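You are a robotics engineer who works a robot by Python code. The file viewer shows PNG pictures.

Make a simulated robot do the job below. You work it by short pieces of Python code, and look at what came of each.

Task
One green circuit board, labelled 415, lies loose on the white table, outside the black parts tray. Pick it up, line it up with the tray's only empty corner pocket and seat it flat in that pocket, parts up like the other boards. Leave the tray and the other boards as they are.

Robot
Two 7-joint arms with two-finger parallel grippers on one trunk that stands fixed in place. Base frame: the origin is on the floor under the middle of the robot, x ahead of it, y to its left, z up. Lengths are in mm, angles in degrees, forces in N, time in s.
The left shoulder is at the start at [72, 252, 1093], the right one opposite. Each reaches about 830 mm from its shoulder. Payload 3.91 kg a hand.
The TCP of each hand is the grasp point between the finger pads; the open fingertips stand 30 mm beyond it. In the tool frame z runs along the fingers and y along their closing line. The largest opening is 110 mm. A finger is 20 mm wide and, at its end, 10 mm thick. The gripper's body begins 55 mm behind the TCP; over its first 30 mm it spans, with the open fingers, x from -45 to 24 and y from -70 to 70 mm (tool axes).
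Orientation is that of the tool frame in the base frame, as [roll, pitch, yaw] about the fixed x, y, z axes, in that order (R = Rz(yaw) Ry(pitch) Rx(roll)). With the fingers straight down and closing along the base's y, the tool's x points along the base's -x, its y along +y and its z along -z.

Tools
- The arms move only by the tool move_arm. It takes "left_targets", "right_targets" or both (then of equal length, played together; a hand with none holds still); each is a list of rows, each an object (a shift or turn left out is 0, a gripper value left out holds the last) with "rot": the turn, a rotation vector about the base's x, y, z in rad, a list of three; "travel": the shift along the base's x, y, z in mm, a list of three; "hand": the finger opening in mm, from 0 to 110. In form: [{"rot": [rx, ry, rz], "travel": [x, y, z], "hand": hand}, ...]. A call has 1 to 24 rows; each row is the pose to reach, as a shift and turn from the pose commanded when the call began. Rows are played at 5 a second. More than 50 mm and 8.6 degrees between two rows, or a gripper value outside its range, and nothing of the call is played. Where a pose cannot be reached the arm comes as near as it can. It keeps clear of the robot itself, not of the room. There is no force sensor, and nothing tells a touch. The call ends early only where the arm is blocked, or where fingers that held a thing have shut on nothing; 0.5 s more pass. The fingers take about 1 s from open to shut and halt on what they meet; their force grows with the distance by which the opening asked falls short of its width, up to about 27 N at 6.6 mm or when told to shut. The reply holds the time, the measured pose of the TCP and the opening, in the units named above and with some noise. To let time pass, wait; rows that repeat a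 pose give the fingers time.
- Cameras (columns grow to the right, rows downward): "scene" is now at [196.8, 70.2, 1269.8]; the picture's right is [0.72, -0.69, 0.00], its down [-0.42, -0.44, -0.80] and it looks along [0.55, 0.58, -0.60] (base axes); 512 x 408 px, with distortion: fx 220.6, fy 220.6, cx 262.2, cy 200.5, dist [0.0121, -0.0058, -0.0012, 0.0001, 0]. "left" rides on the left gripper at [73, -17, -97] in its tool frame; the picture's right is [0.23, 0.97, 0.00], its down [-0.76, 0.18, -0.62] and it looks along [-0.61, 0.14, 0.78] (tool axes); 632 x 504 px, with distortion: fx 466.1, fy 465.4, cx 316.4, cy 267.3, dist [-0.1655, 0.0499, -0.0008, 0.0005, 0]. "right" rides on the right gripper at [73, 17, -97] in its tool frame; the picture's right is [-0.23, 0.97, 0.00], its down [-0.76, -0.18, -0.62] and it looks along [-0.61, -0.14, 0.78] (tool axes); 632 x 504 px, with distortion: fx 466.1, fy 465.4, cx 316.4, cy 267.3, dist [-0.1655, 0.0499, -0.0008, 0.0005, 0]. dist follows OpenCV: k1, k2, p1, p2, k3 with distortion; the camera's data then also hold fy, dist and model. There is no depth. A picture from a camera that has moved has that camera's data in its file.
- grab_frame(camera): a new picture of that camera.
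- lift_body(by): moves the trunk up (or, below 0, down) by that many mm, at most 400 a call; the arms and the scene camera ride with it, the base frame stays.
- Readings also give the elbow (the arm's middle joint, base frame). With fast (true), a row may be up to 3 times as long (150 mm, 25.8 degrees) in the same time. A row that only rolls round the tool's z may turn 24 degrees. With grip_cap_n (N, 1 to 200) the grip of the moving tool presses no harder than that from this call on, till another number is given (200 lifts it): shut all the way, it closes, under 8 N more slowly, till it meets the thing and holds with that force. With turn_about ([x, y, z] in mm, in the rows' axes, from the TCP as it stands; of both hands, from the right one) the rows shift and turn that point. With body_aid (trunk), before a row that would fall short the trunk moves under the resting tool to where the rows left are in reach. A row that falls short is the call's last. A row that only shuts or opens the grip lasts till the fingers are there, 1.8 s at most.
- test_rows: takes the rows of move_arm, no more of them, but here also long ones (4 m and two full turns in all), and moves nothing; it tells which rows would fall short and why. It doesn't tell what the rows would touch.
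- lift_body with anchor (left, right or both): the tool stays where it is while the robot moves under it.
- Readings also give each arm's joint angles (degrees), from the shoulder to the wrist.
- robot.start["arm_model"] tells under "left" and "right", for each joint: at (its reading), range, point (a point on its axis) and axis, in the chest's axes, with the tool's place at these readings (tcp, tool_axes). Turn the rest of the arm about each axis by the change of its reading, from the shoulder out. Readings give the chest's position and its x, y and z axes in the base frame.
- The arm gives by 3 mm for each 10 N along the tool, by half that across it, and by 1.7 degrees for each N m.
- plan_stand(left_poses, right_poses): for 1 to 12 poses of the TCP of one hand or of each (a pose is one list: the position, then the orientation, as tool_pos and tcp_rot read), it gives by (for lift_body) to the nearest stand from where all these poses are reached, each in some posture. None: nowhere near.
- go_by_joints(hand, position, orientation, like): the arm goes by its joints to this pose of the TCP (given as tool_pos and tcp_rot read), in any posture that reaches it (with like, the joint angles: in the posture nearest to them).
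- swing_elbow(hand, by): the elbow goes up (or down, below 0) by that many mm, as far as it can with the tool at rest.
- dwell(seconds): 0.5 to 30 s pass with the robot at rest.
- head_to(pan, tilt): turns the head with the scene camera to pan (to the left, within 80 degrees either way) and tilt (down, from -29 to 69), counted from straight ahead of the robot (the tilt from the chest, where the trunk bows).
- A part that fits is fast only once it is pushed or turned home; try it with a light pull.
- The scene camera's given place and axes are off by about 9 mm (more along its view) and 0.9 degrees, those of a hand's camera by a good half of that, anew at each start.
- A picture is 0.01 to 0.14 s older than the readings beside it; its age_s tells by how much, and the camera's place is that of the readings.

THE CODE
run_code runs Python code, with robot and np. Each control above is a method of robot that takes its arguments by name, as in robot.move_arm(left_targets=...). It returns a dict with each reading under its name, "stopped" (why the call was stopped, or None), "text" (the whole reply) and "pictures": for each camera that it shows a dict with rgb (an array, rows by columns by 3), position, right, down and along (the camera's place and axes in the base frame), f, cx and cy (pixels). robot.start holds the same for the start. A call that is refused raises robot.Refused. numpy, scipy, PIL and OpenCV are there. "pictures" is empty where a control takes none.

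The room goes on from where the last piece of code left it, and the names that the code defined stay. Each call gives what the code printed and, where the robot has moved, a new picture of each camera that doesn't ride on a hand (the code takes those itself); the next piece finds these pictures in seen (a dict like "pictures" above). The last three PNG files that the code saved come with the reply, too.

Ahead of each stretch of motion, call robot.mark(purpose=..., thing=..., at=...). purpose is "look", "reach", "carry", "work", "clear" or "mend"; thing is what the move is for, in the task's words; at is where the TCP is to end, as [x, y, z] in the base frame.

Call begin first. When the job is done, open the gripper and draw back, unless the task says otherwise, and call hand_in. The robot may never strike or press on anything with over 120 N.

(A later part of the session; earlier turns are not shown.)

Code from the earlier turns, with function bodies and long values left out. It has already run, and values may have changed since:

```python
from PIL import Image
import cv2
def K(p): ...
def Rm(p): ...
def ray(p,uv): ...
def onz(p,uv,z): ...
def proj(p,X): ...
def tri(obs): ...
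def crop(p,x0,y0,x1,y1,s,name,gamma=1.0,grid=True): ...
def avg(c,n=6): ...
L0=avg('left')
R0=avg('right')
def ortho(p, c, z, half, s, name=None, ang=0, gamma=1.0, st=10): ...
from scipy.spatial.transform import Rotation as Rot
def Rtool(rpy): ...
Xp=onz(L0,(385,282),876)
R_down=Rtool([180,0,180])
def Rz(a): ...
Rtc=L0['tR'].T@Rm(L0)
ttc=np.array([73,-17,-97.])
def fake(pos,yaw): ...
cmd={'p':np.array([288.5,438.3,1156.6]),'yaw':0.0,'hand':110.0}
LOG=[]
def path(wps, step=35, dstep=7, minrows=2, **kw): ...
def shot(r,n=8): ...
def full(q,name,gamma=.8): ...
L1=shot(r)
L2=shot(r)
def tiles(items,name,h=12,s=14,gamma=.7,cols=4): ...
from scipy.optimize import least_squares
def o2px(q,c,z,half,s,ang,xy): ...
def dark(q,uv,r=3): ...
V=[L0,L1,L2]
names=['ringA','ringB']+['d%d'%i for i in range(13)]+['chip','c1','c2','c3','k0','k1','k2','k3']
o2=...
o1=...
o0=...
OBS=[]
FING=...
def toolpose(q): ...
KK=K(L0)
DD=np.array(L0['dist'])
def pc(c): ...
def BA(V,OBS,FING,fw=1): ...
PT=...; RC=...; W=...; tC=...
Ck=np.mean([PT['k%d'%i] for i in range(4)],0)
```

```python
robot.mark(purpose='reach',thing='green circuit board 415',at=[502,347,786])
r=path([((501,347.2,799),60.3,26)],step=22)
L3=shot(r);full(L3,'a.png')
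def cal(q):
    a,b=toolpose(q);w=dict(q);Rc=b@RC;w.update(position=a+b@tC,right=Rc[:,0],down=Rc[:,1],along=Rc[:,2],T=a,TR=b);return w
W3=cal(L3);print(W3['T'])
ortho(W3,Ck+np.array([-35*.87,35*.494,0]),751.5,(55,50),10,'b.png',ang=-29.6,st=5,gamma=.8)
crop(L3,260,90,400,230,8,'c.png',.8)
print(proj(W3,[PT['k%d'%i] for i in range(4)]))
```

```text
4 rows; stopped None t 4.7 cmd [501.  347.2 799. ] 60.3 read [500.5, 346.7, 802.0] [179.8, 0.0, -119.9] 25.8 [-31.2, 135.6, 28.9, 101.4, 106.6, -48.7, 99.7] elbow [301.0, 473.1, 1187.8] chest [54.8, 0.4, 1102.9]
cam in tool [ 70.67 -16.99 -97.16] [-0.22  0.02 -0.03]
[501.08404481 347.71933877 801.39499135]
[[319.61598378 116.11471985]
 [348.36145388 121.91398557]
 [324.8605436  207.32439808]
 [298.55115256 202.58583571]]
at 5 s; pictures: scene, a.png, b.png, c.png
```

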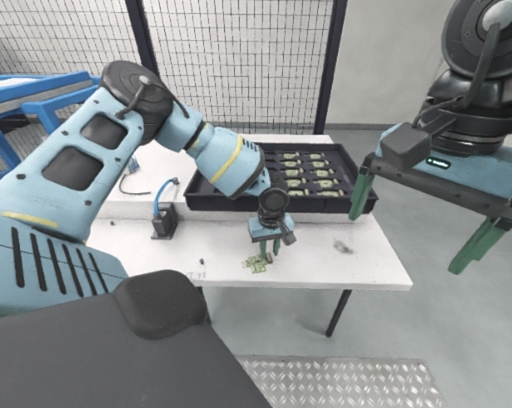

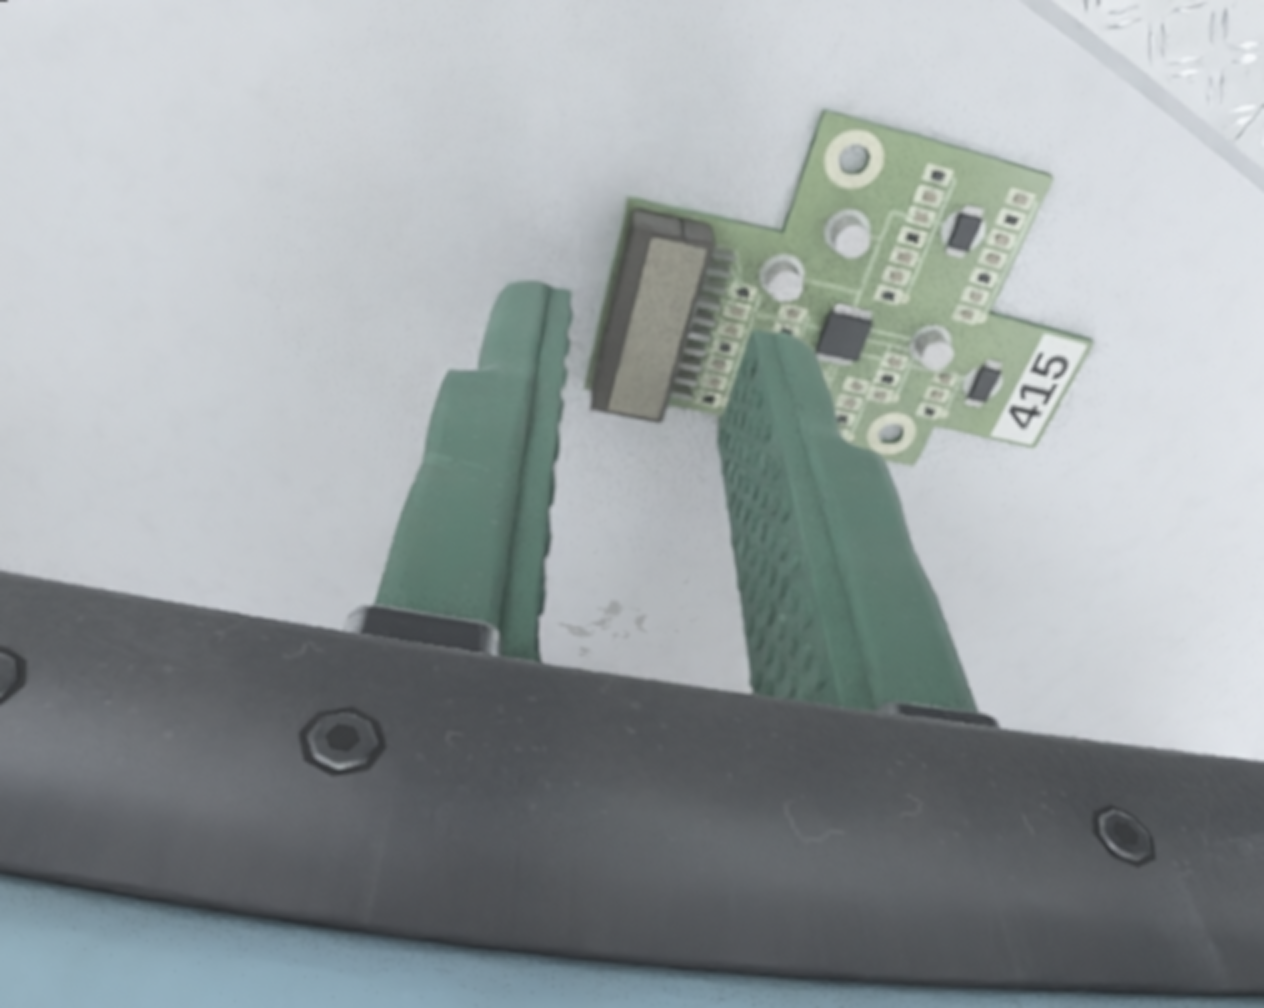

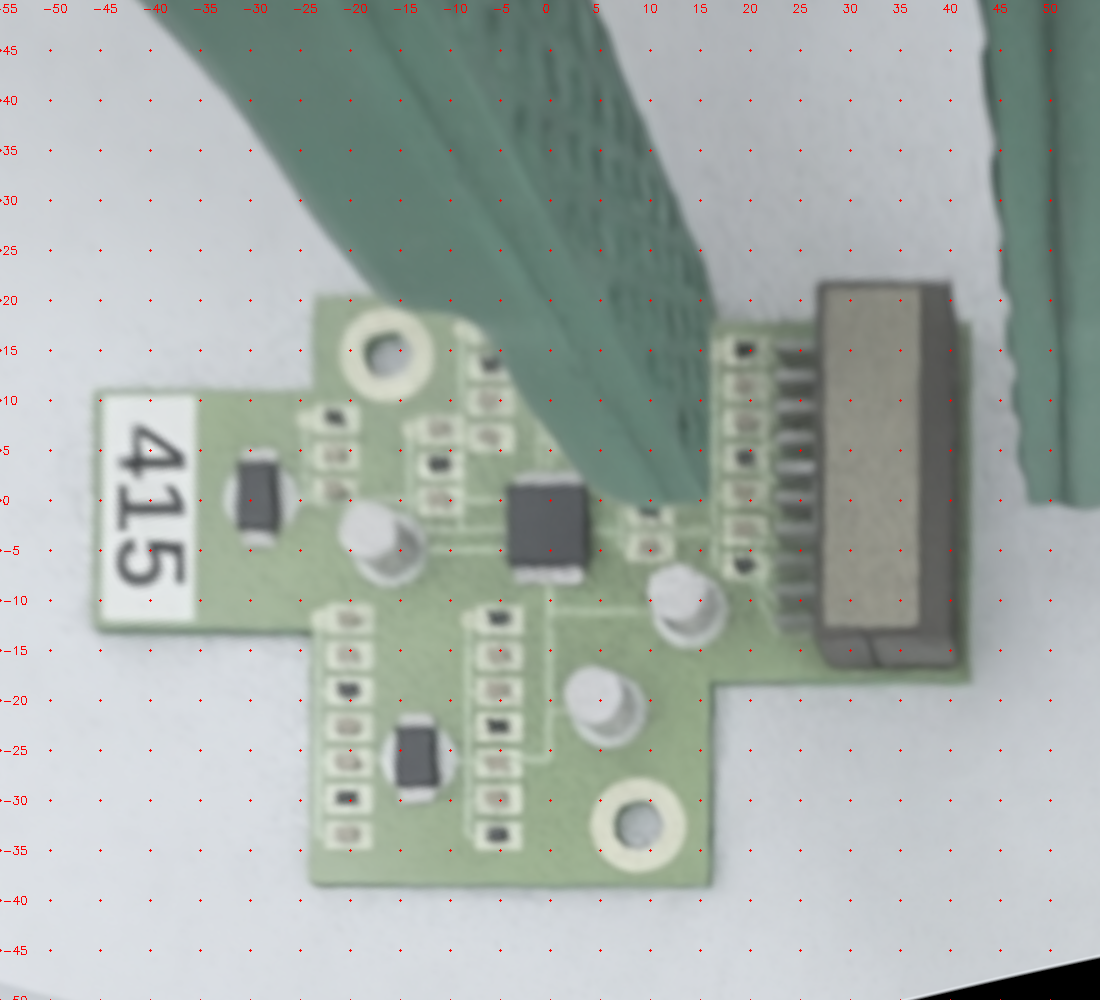

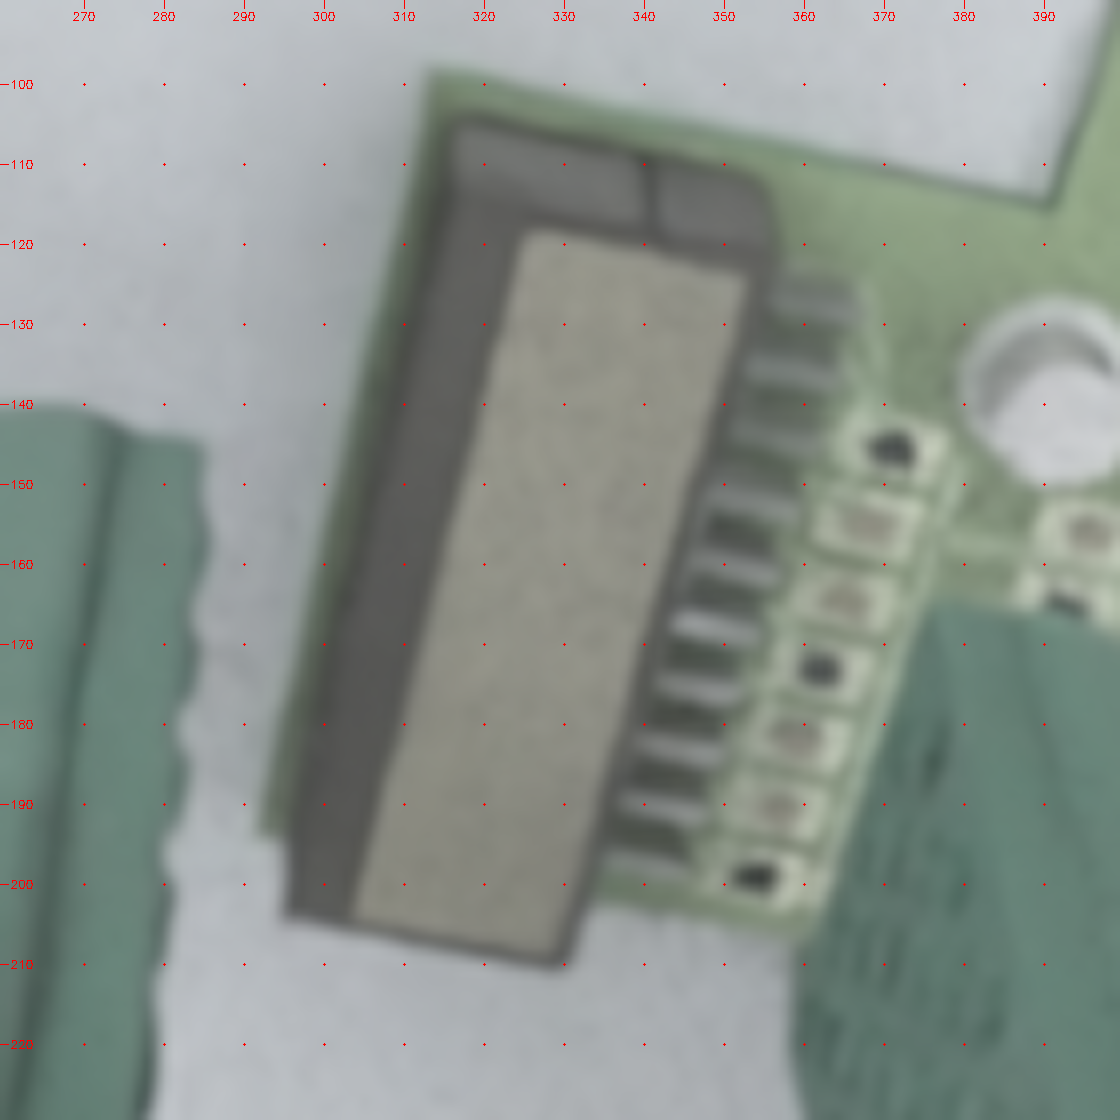

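```python
V=[L0,L1,L2,L3]
OBS=[o for o in OBS if o[0]<3]
sh=np.array([-1.7*.87,1.7*.494,0])
for n in ['d0','d1','d2','d3','d4','d5','d6','d7','d10','d11','d12']:
    uv=proj(W3,PT[n]+sh)[0];d=dark(L3,uv,5);print(n,np.round(d-uv,1),end=' ');OBS.append((3,n,d,.25))
OBS=[(o[0],o[1],dark(L2,o[2],4),.25) if (o[0]==2 and o[1][0]=='d') else o for o in OBS]
for n,uv in zip(['k0','k1','k2','k3'],[(324.8,117.8),(353.4,123.6),(329.2,208.6),(303.3,203.9)]): OBS.append((3,n,np.array(uv),.3))
cB=Ck+np.array([-35*.87,35*.494,0])
for n,xy in [('ringA',(638,825)),('ringB',(386,353.5)),('chip',(547,524.5)),('c1',(417,757)),('c2',(257.5,496))]:
    OBS.append((3,n,o2px(W3,cB,751.5,(55,50),10,-29.6,xy),.35))
FING2=FING+[((1,-13),(285.3,144.6),.4),((1,13),(376,164.4),.4),((-1,13),(357.8,217),.8)]
W,PT,tC,RC=BA(V,OBS,FING2)
print({k:np.round(v,1).tolist() for k,v in PT.items() if k[0]!='d'}); print([np.round(w['T']-w['cp'],1) for w in W])
Ck=np.mean([PT['k%d'%i] for i in range(4)],0);print(Ck, W[3]['TR'].T@(Ck-W[3]['T']),Rot.from_matrix(W[3]['TR']).as_euler('xyz',degrees=True))
ortho(W[3],Ck,Ck[2],(35,30),16,'a.png',ang=-29.6,st=5,gamma=.8)
zb=PT['ringA'][2]
ortho(W[3],Ck+np.array([-35*.8695,35*.494,0]),zb,(55,50),10,'b.png',ang=-29.6,st=5,gamma=.8);
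```

```text
d0 [ 0.1 -0. ] d1 [0.2 0.1] d2 [-0.3  0.2] d3 [ 0.5 -0.2] d4 [ 0.4 -0.2] d5 [ 0.3 -0.5] d6 [ 0.2 -0.3] d7 [-0.   0.3] d10 [-4.4 -1.8] d11 [-0.  0.] d12 [ 0.2 -0.1] mount [-6.3  -1.64  0.08 -0.5   0.37  0.23 -0.34  0.82] +- [0.4  0.32 0.38 0.14 0.13 0.07 0.07 0.1 ]
pose d [[-0.13, -0.25, 0.01, -0.07, 0.01, 0.05], [-0.6, 0.22, -0.55, -0.01, 0.24, 0.02], [-0.03, 0.36, 0.44, 0.05, -0.01, -0.07], [0.86, -0.32, 0.08, 0.12, -0.02, -0.05]]
rms 1.07 fing [-0.5  0.6  0.2  0.1 -1.6  0.1  0.2  0.7  0.4 -0.9 -0.8  0.6  0.7 -0.1
  0.7  0.   0.6 -0.2 -0.2 -0.9  0.8 -0.  -0.2  1.2 -0.3 -0.3  0.4 -0. ]
bad [(2, 'd2', [1.9, -7.9]), (1, 'd10', [-4.2, -0.0]), (2, 'd10', [-7.2, -1.8]), (3, 'd10', [7.8, 3.2])]
{'c1': [447.4, 348.3, 752.5], 'c2': [446.5, 378.7, 752.5], 'c3': [485.7, 368.7, 752.7], 'chip': [470.1, 361.7, 752.8], 'k0': [496.6, 331.6, 760.8], 'k1': [488.6, 336.0, 760.7], 'k2': [504.2, 363.6, 760.7], 'k3': [512.2, 359.1, 760.8], 'p0': [506.4, 610.0, 871.7], 'p1': [528.7, 601.1, 871.7], 'p2': [574.4, 536.1, 871.7], 'p3': [563.2, 524.3, 871.7], 'p4': [548.7, 523.3, 871.7], 'p5': [487.5, 591.3, 871.7], 'peg': [350.3, 470.9, 761.5], 'ringA': [463.2, 331.6, 752.3], 'ringB': [464.5, 384.8, 752.3], 's0': [290.5, 663.9, 763.3], 's1': [327.3, 628.3, 761.7], 's2': [362.7, 664.2, 760.0], 's3': [347.2, 668.6, 822.8], 't0': [546.7, 450.3, 749.6], 't1': [484.0, 531.1, 749.5], 't2': [502.5, 464.0, 749.5]}
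[array([ 0.1, -0.2,  0.1]), array([-1.8,  0.6, -1. ]), array([ 1.2, -0.3,  1.2]), array([0.9, 0.2, 2.5])]
[500.4239454  347.58997762 760.74754676] [ 0.73315549  1.25212498 40.72948042] [ 179.77545928    0.19885278 -119.89937662]
at 5 s; pictures: a.png, b.png
```

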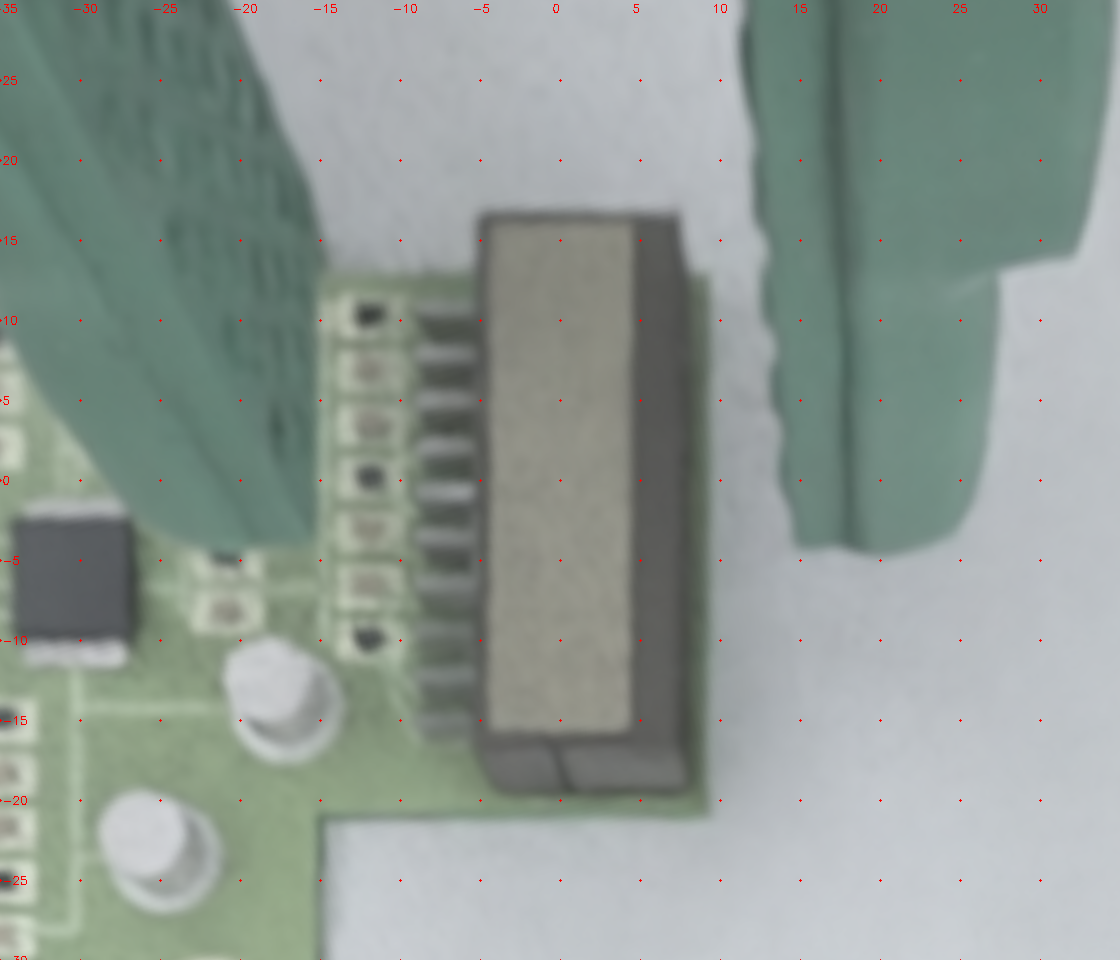

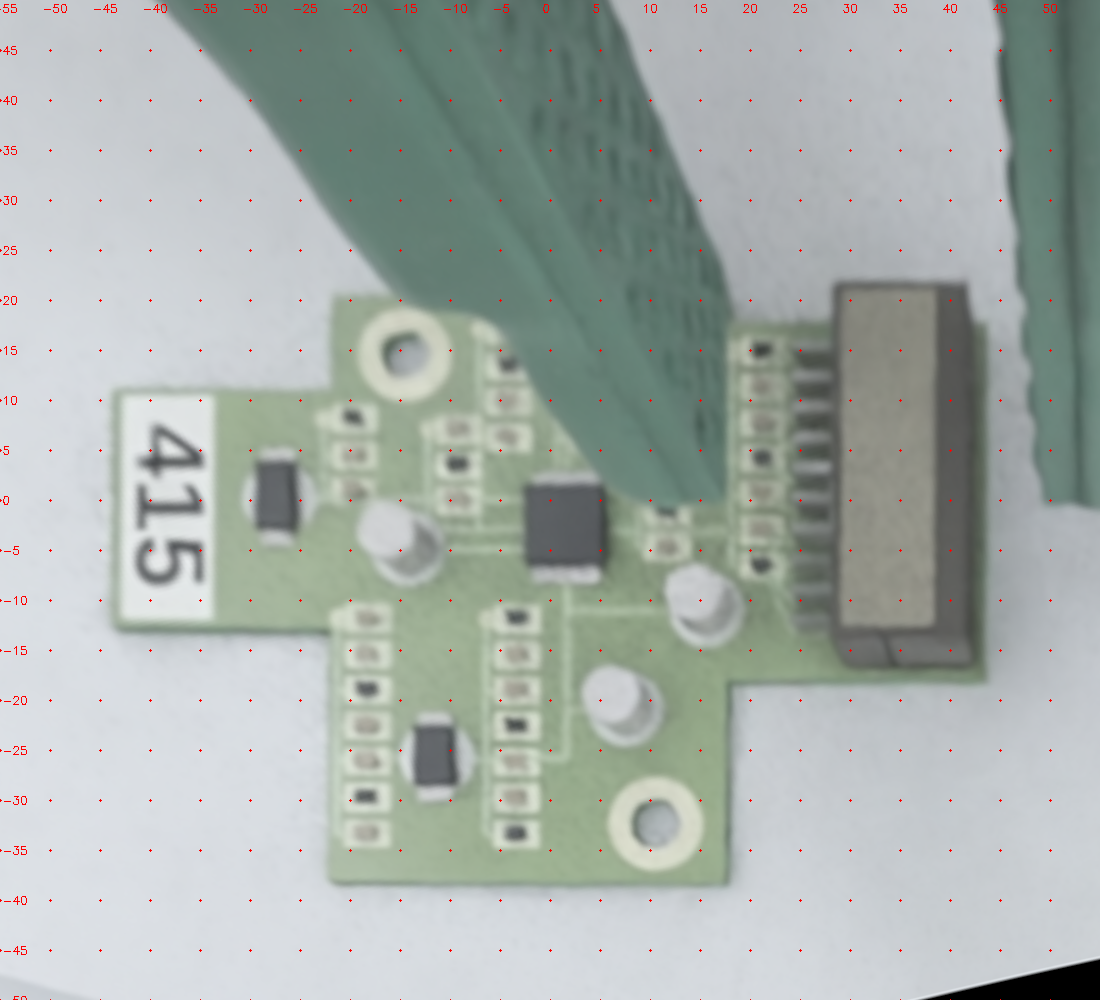

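```python
OBS=[o for o in OBS if not (o[0]==3 and o[1]=='d10') and not (o[0]==2 and o[1]=='d2')]
W,PT,tC,RC=BA(V,OBS,FING2)
Ck=np.mean([PT['k%d'%i] for i in range(4)],0);print(Ck, W[3]['TR'].T@(Ck-W[3]['T']))
RB=Rz(-29.6)
BM={n:RB.T@(PT[n]-Ck) for n in names}   # board model: origin at the centre of the connector's beige top
ref=W[3];refuv={o[1]:o[2] for o in OBS if o[0]==3}
def board_in_tool(q,t0,R0=None,use=['ringA','ringB','d0','d1','d2','d3','d4','c1','c2','d11','d12','chip'],show=True):
    R0=ref['TR'].T@RB if R0 is None else R0
    x=np.concatenate([t0,np.zeros(3)])
    def pose(x): return x[:3],R0@Rot.from_rotvec(x[3:]).as_matrix()
    g0=ref['rgb'].mean(2).astype(np.float32);g1=q['rgb'].mean(2).astype(np.float32)
    s=8
    def grid(c,h):
        a,b=np.meshgrid(np.arange(-h*s,h*s+1)/s,np.arange(-h*s,h*s+1)/s);return np.stack([c[0]+a,c[1]+b,np.full(a.shape,c[2])],-1)
    def samp(g,uv,shp): return cv2.remap(g,uv[:,0].reshape(shp).astype(np.float32),uv[:,1].reshape(shp).astype(np.float32),cv2.INTER_CUBIC)
    for m in (3,1,1):
        t,R_=pose(x);A=[];B=[];N=[]
        for n in use:
            h=5 if n[0] in 'rc' else 3
            G=grid(BM[n],h);T_=samp(g0,pc((G.reshape(-1,3)@RB.T+Ck-ref['position'])@Rm(ref)),G.shape[:2])
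            G=grid(BM[n],h+m);I_=samp(g1,pc((G.reshape(-1,3)@R_.T+t-tC)@RC),G.shape[:2])
            M=cv2.matchTemplate(I_,T_,cv2.TM_CCOEFF_NORMED);j,i=np.unravel_index(M.argmax(),M.shape)
            if M.max()<.88 or min(i,j)==0 or max(i,j)==M.shape[0]-1: continue
            di=.5*(M[j,i-1]-M[j,i+1])/(M[j,i-1]-2*M[j,i]+M[j,i+1]);dj=.5*(M[j-1,i]-M[j+1,i])/(M[j-1,i]-2*M[j,i]+M[j+1,i])
            X=BM[n]+np.array([(i+di)/s-m,(j+dj)/s-m,0]);A.append(BM[n]);B.append(pc((R_@X+t-tC)@RC)[0]);N.append(n)
        for n,uv in q.get('extra',{}).items(): A.append(BM[n]);B.append(uv);N.append(n)
        A=np.array(A);B=np.array(B)
        def f(x):
            t,R_=pose(x);return (pc((A@R_.T+t-tC)@RC)-B).ravel()
        so=least_squares(f,x);x=so.x
    t,R_=pose(x)
    if show: print(N,'rms',so.fun.std().round(2),'t',np.round(t,2),'rot vs ideal (board axes)',np.round(Rot.from_matrix((R_down.T@Rz(-90)).T@R_).as_rotvec(degrees=True),2))
    return t,R_
board_in_tool(L3,np.array([.7,1.2,40.7]))
r=path([((501,347.2,785.2),60.4,26)],minrows=3)
L4=shot(r);full(L4,'a.png')
board_in_tool(L4,np.array([.7,1.2,26.7]));
```

```text
mount [-6.41 -1.64  0.04 -0.45  0.37  0.23 -0.34  0.82] +- [0.39 0.33 0.38 0.14 0.13 0.07 0.07 0.1 ]
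pose d [[-0.08, -0.26, 0.03, -0.07, -0.01, 0.06], [-0.58, 0.25, -0.52, -0.0, 0.23, 0.03], [-0.05, 0.33, 0.44, 0.09, 0.01, -0.06], [0.78, -0.32, 0.03, 0.05, -0.01, -0.08]]
rms 0.48 fing [-0.5  0.6  0.2  0.1 -1.6  0.2  0.2  0.7  0.4 -0.9 -0.8  0.6  0.7 -0.1
  0.8  0.   0.6 -0.2 -0.2 -0.9  0.8 -0.  -0.2  1.2 -0.3 -0.3  0.4 -0. ]
bad []
[500.35281777 347.59708022 760.59345804] [ 0.68025017  1.26838314 40.83065944]
['ringA', 'ringB', 'd0', 'd1', 'd2', 'd3', 'd4', 'c1', 'c2', 'd11', 'd12', 'chip'] rms 0.0 t [ 0.68  1.27 40.83] rot vs ideal (board axes) [-0.14 -0.19  0.33]
3 rows; stopped None t 5.5 cmd [501.  347.2 785.2] 60.4 read [500.1, 345.4, 787.6] [179.8, 0.0, -119.9] 26.1 [-35.6, 134.2, 32.5, 100.4, 102.9, -49.4, 101.3] elbow [303.7, 478.8, 1170.3] chest [54.2, 0.5, 1104.4]
cam in tool [ 69.12 -18.08 -94.66] [-0.19  0.11 -0.21]
['ringA', 'd0', 'd1', 'd2', 'd3', 'd4', 'c1', 'c2', 'd11', 'd12', 'chip'] rms 0.08 t [-0.63  1.22 26.54] rot vs ideal (board axes) [-0.03 -0.2   0.28]
at 6 s; pictures: scene, a.png
```

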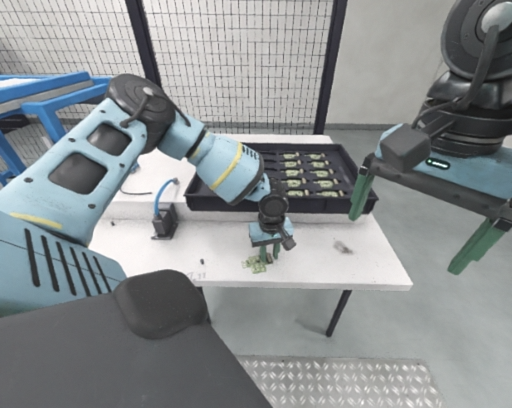

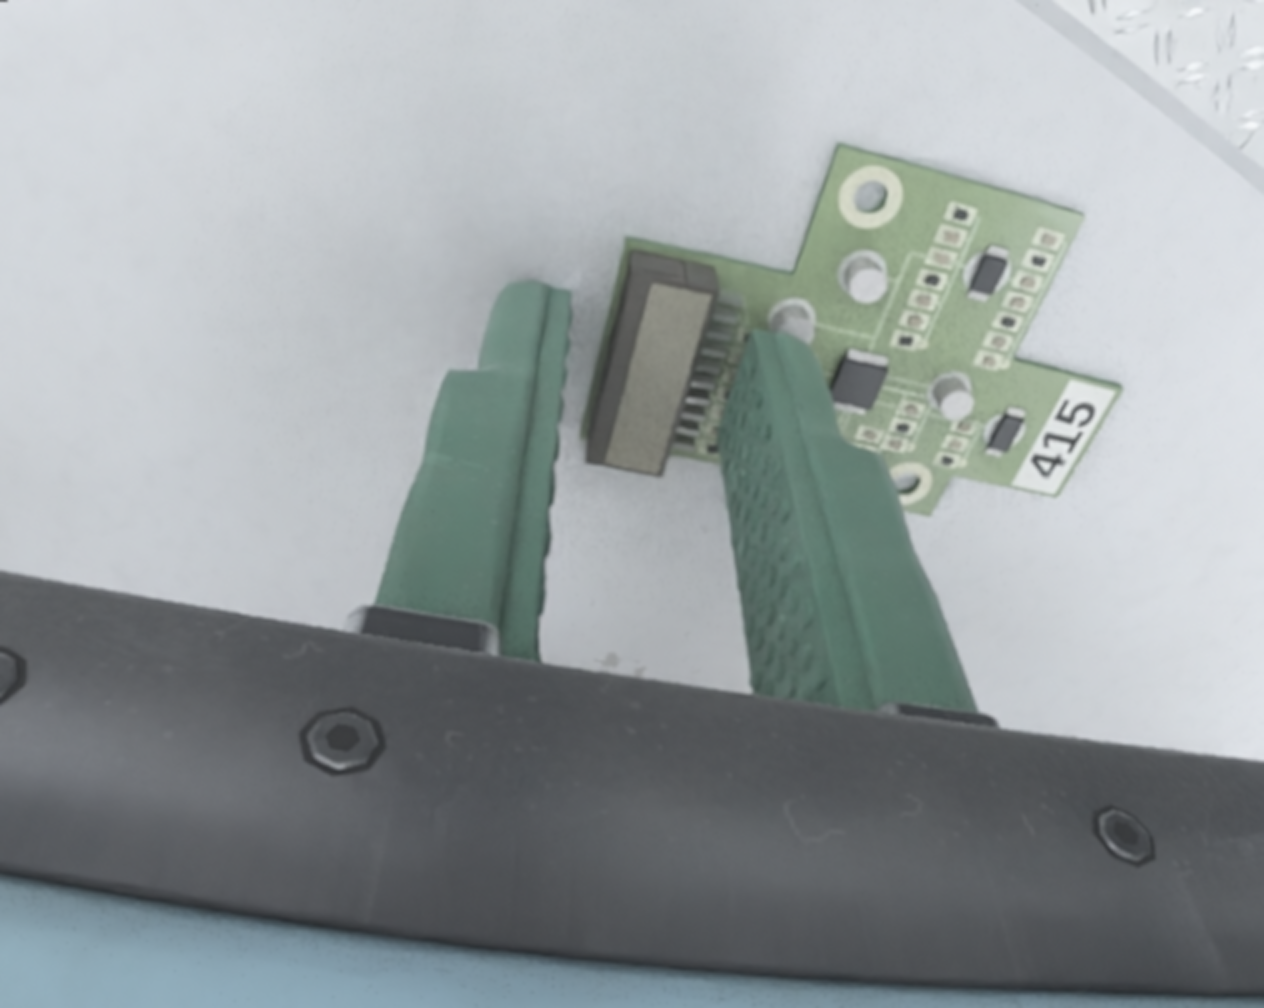

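```python
r=path([(cmd['p'],60.4,0)],minrows=1,grip_cap_n=15)
L5=shot(r);full(L5,'a.png')
tb,Rb=board_in_tool(L5,np.array([-.6,1.2,26.5]));
crop(L5,260,100,400,250,7,'b.png',.8)
```

```text
1 rows; stopped None t 7.1 cmd [501.  347.2 785.2] 60.4 read [500.4, 346.0, 784.8] [180.0, 0.0, -119.5] 12.1 [-35.7, 134.2, 32.4, 100.5, 102.9, -49.2, 101.7] elbow [304.8, 481.3, 1168.3] chest [54.3, 0.3, 1104.2]
cam in tool [ 70.89 -18.28 -97.8 ] [-0.13  0.23 -0.06]
['ringA', 'ringB', 'd0', 'd1', 'd2', 'd3', 'd4', 'c1', 'c2', 'd11', 'd12', 'chip'] rms 0.08 t [-0.34  1.04 25.1 ] rot vs ideal (board axes) [-0.08 -0.01  0.2 ]
at 7 s; pictures: scene, a.png, b.png
```

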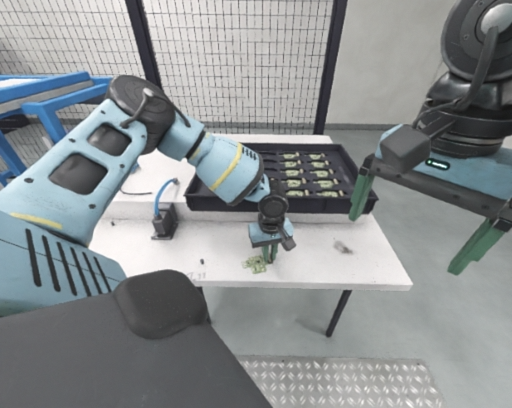

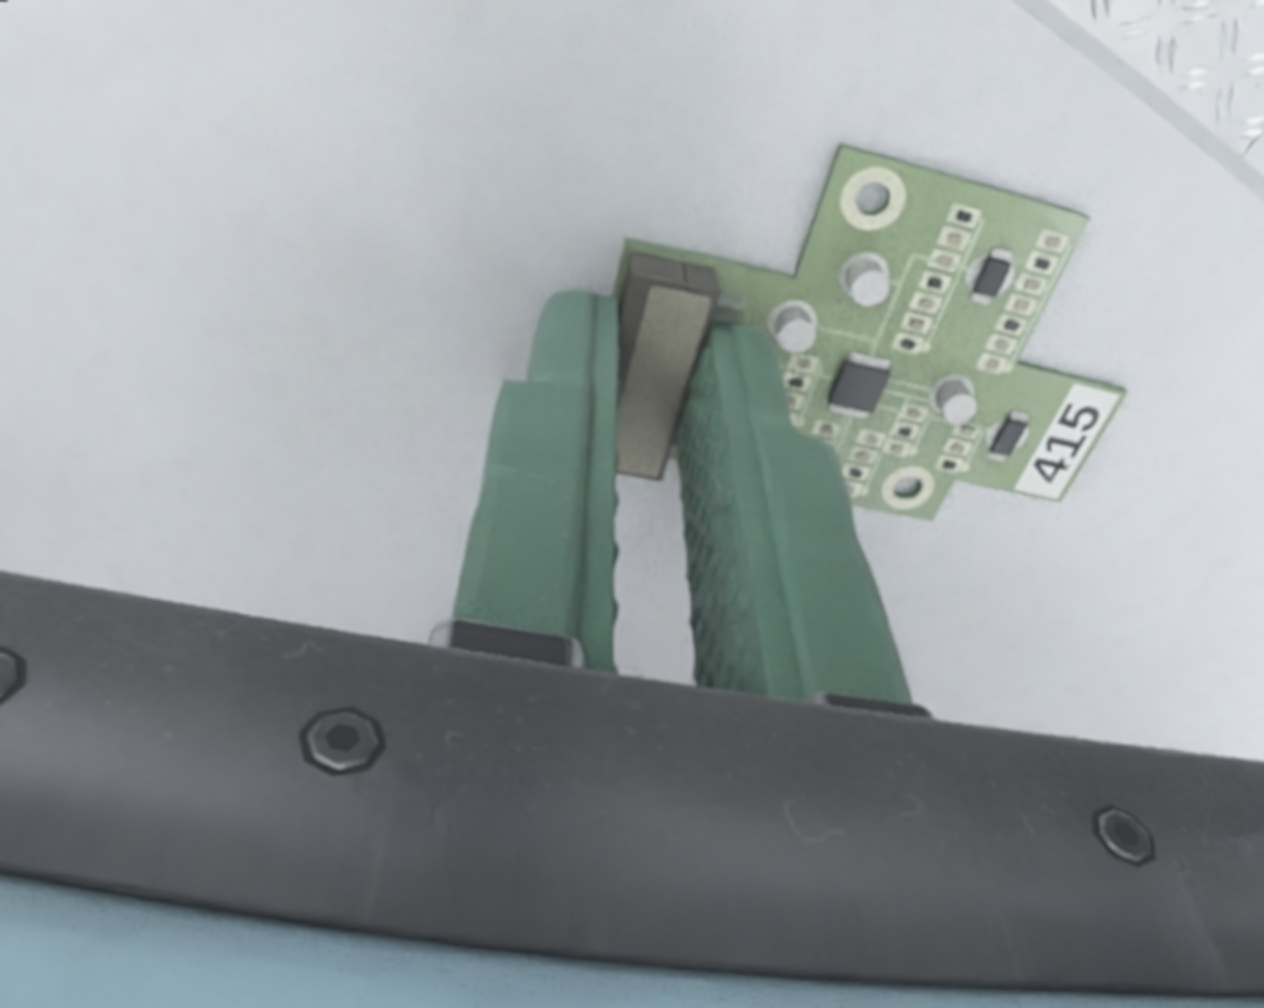

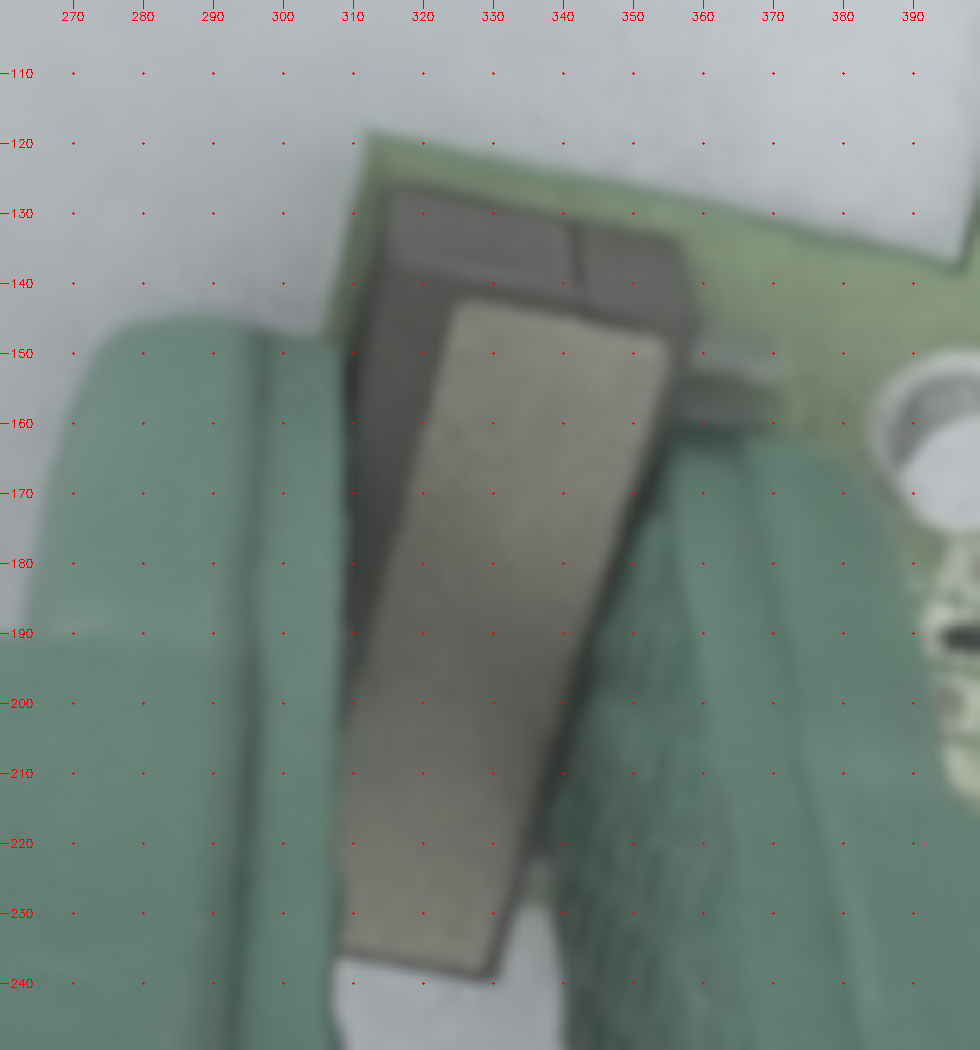

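```python
robot.mark(purpose='carry',thing='green circuit board 415',at=[555,544,903])
r=path([((501,347.2,795),60.4,None),((501,347.5,820),60,None),((502,350,890),57,None),((505,361,935),54.5,None),((511,384,965),52.5,None),((520,418,978),50.5,None),((540,490,978),47,None),((550,526,966),45.6,None),((554.5,542,950),45.3,None),((555,544,942),45.3,None)],step=38,minrows=1)
L6=shot(r);full(L6,'a.png',.7)
tb,Rb=board_in_tool(L6,tb)
W6=cal(L6);print(W6['T'])
ortho(W6,(555.3,544.2),871.7,(110,80),6,'b.png',ang=-44.7,st=10,gamma=.6);
```

```text
15 rows; stopped stopped in row 9 (left hand): the held thing left the tool; the commanded pose is now the measured one t 9.1 cmd [555. 544. 942.] 45.3 read [515.0, 390.4, 966.5] [-179.7, -0.2, -128.0] 0.0 [-13.8, 126.8, 36.0, 97.4, 114.8, -73.7, 80.1] elbow [236.2, 505.1, 1232.0] chest [54.2, 0.4, 1104.3]
cam in tool [  72.46  -16.89 -100.06] [-0.19  0.24 -0.17]
Traceback (most recent call last):
  File "code16", line 5, in <module>
    tb,Rb=board_in_tool(L6,tb)
          ~~~~~~~~~~~~~^^^^^^^
  File "code14", line 31, in board_in_tool
    so=least_squares(f,x);x=so.x
  File "code14", line 30, in f
    t,R_=pose(x);return (pc((A@R_.T+t-tC)@RC)-B).ravel()
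                             ~^~~~~
ValueError: matmul: Input operand 1 has a mismatch in its core dimension 0, with gufunc signature (n?,k),(k,m?)->(n?,m?) (size 3 is different from 0)
at 9 s; pictures: scene, a.png
```

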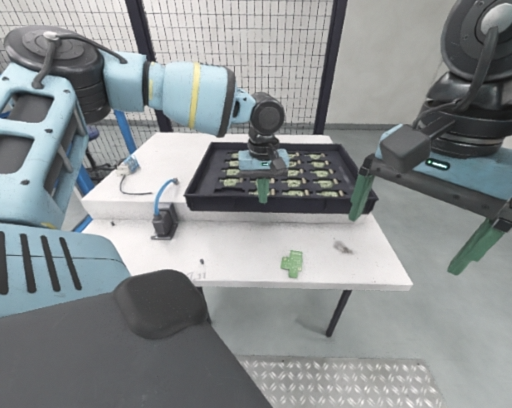

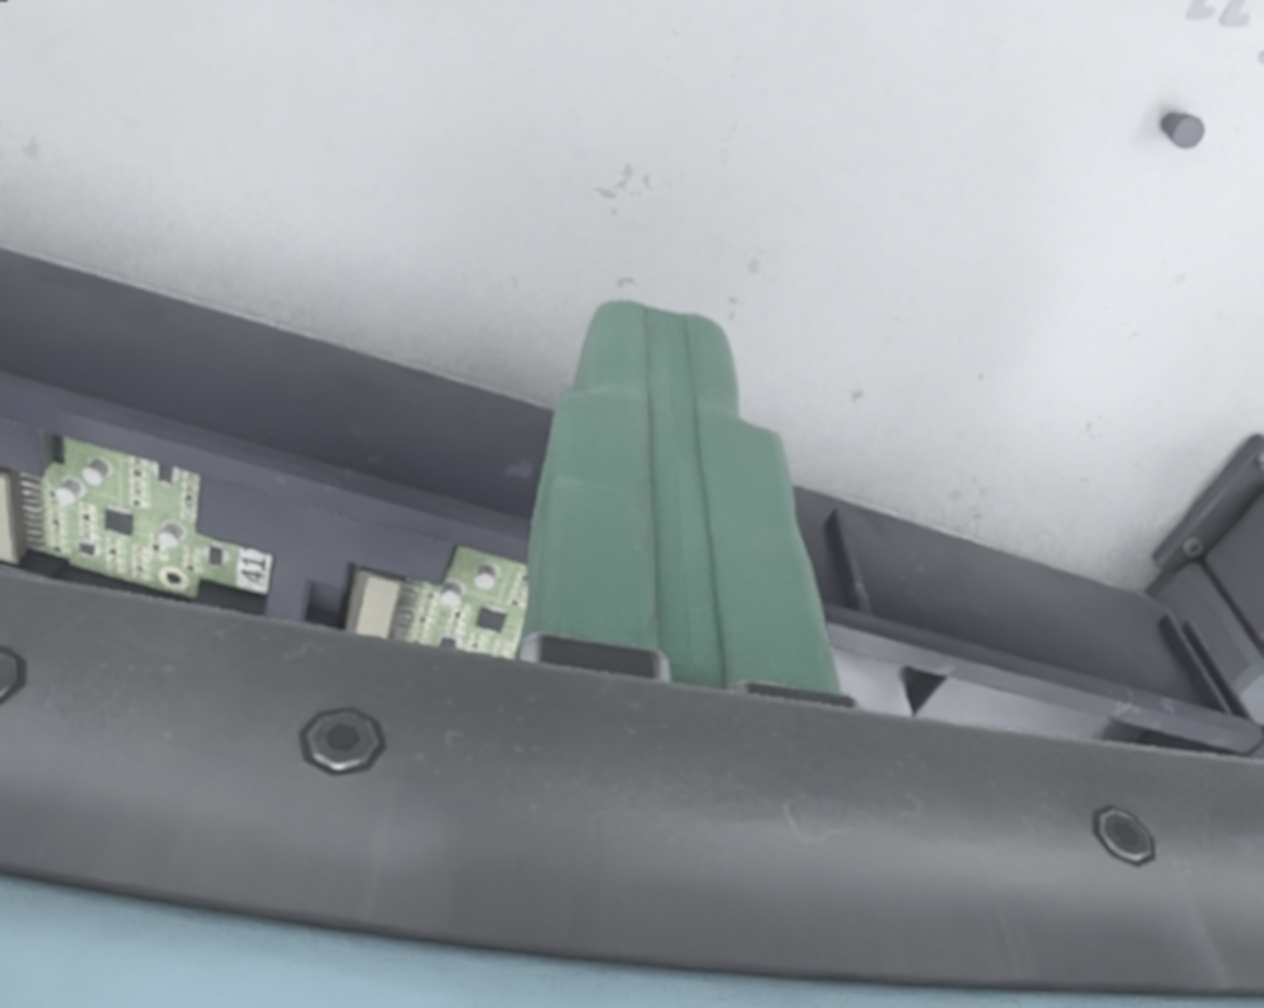

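```python
cmd.update(p=np.array([515.,390.4,967.5]),yaw=52.0,hand=0.0)
L6['cp']=cmd['p'].copy();L6['cyaw']=52.
print(LOG[-1]['text'])
S1=avg('scene',12);R1=avg('right',10)
crop(S1,265,240,320,290,18,'a.png')
full(R1,'b.png')
print(onz(S1,(292,263),757))
```

```text
t: 9.1
left_tool_pos: [515.0, 390.4, 966.5]
left_tcp_rot: [-179.7, -0.2, -128.0]
left_finger_gap: 0.0
left_joint angles: [-13.8, 126.8, 36.0, 97.4, 114.8, -73.7, 80.1]
left_elbow: [236.2, 505.1, 1232.0]
right_tool_pos: [455.2, 81.3, 1104.5]
right_tcp_rot: [180.0, 0.0, -180.0]
right_finger_gap: 110.2
right_joint angles: [137.4, -3.3, -76.1, 74.5, -76.2, 106.5, -98.0]
right_elbow: [387.6, -204.1, 1200.9]
left joints allow a turn about the tool's z of: [250.0, -100.0]
trunk travel left (down, up): [-359.0, 155.0]
chest position: [54.2, 0.4, 1104.3]
chest axes: [[0.8648, -0.0001, -0.5022], [0.0, 1.0, -0.0001], [0.5022, 0.0001, 0.8648]]
head pan, tilt: [46.3, 37.0]
stopped in row 9 (left hand): the held thing left the tool; the commanded pose is now the measured one
[526.07660585 294.473183   757.        ]
at 9 s; pictures: a.png, b.png
```

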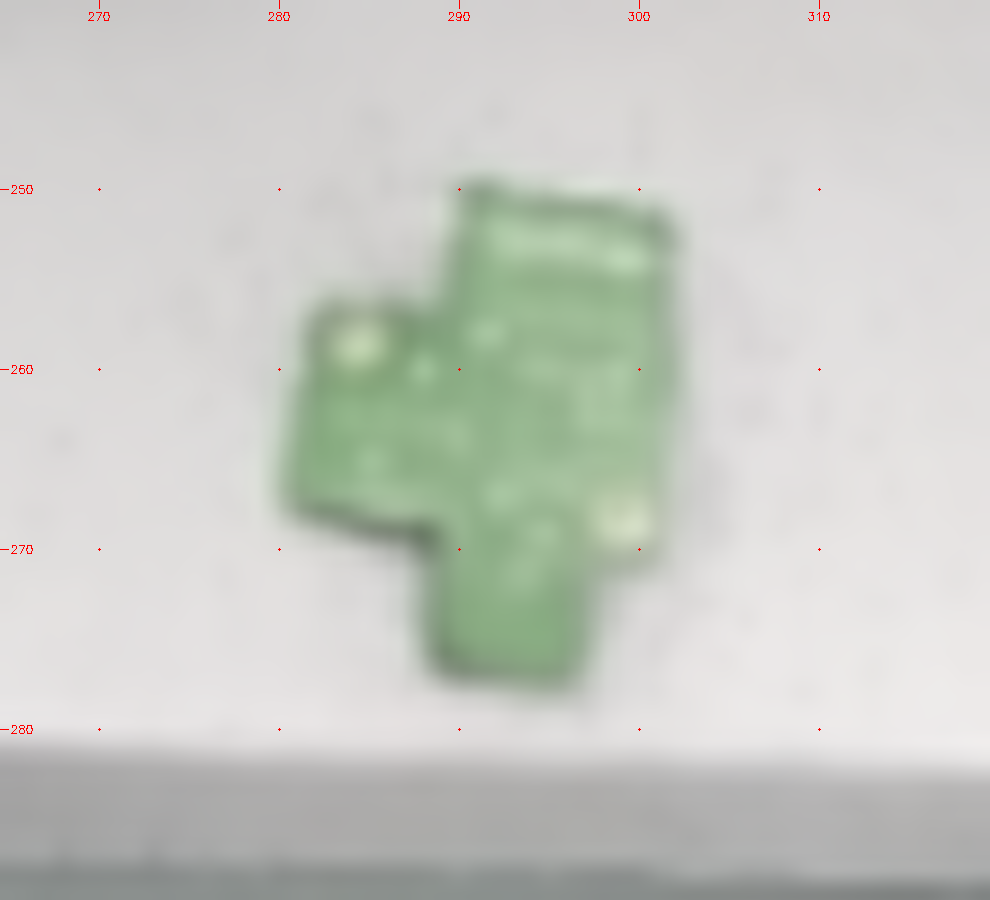

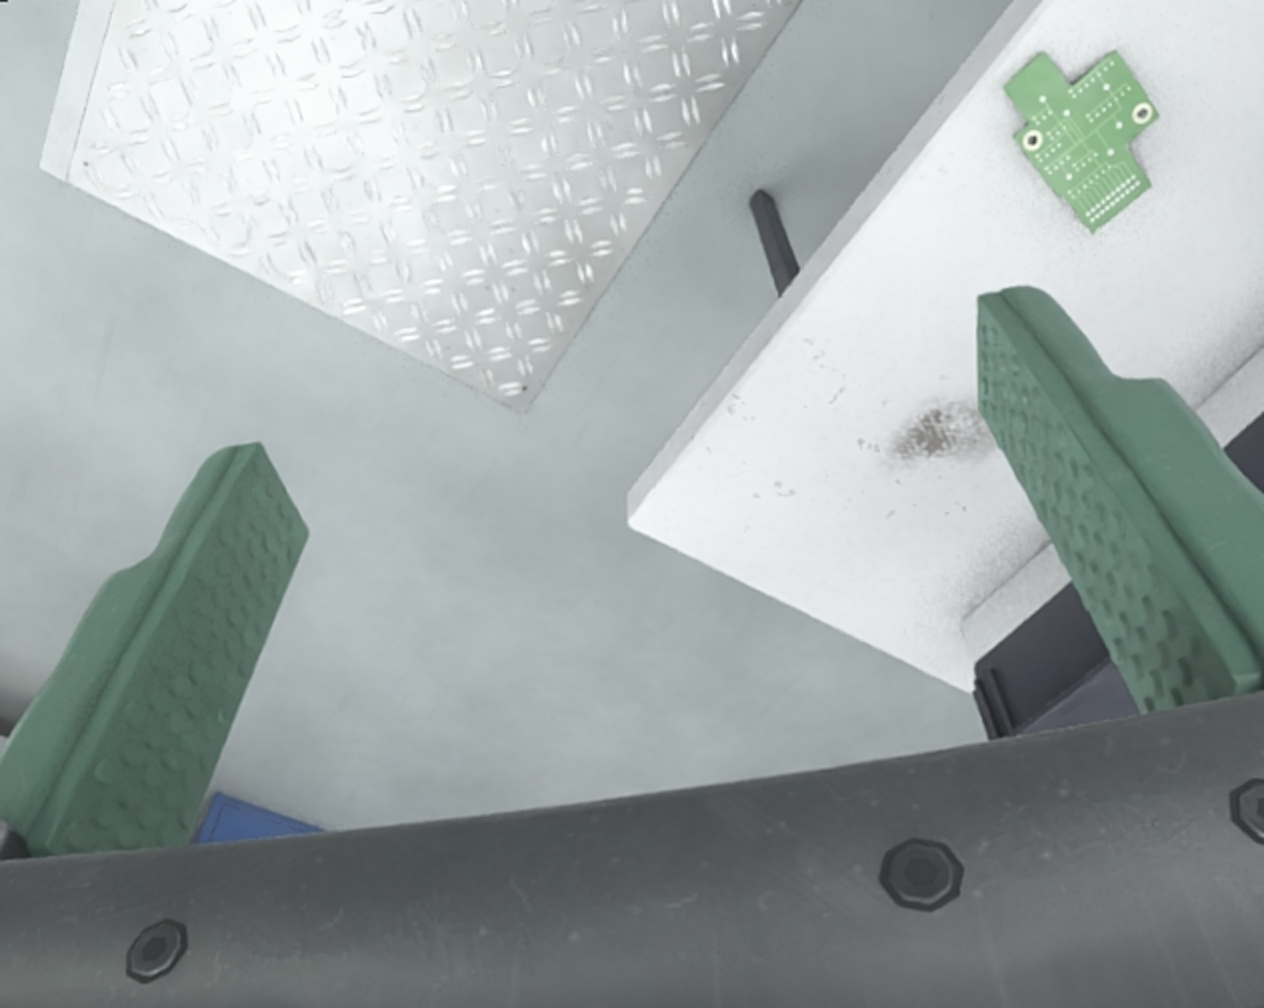

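```python
# table edge from calibrated left views
for w,uvs in [(W[0],[(300,262),(450,150),(620,30)]),(W[2],[(900,16),(1080,152),(1250,284)])]:
    for uv in uvs:
        X=onz(w,np.array(uv)/2,750.5);print(np.round(X,1),round((X[0]+X[1]),1))
crop(W[2],430,0,632,160,6,'a.png',1.5)
# right camera: pose from the earlier connector corners + fingertips
kR={'k0':(593.8,15.3),'k1':(598.7,4.8),'k2':(625.3,18.6),'k3':(619.7,28.3)}
for n,uv in kR.items(): print(n,np.round(onz(R0,uv,PT[n][2])-PT[n],1))
ortho(R1,(520,290),756,70,7,'b.png',ang=45)
for uv in [(215,582),(335,600),(205,607),(350,630)]:
    d=RC@(Rm(W[2]).T@ray(W[2],np.array(uv)/2));print([np.round(tC+d*(x-tC[0])/d[0],1) for x in (10,13)])
crop(S1,200,80,330,215,8,'c.png',.7)
```

```text
[463.4 282.2 750.5] 745.5
[382.2 360.1 750.5] 742.2
[303.4 435.2 750.5] 738.6
[424.1 325.7 750.5] 749.8
[384.2 368.5 750.5] 752.6
[335.9 417.9 750.5] 753.8
k0 [ 0.5 -0.9  0. ]
k1 [ 0.  -1.4  0. ]
k2 [ 0.7 -2.1  0. ]
k3 [ 0.6 -2.1  0. ]
[array([ 10. , -40.8, -40.9]), array([ 13. , -39.6, -43.9])]
[array([ 10. , -30.7, -40.6]), array([ 13. , -30.1, -43.6])]
[array([ 10. , -40.6, -43.9]), array([ 13. , -39.5, -46.7])]
[array([ 10. , -28.7, -43.7]), array([ 13. , -28.2, -46.5])]
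at 9 s; pictures: a.png, b.png, c.png
```

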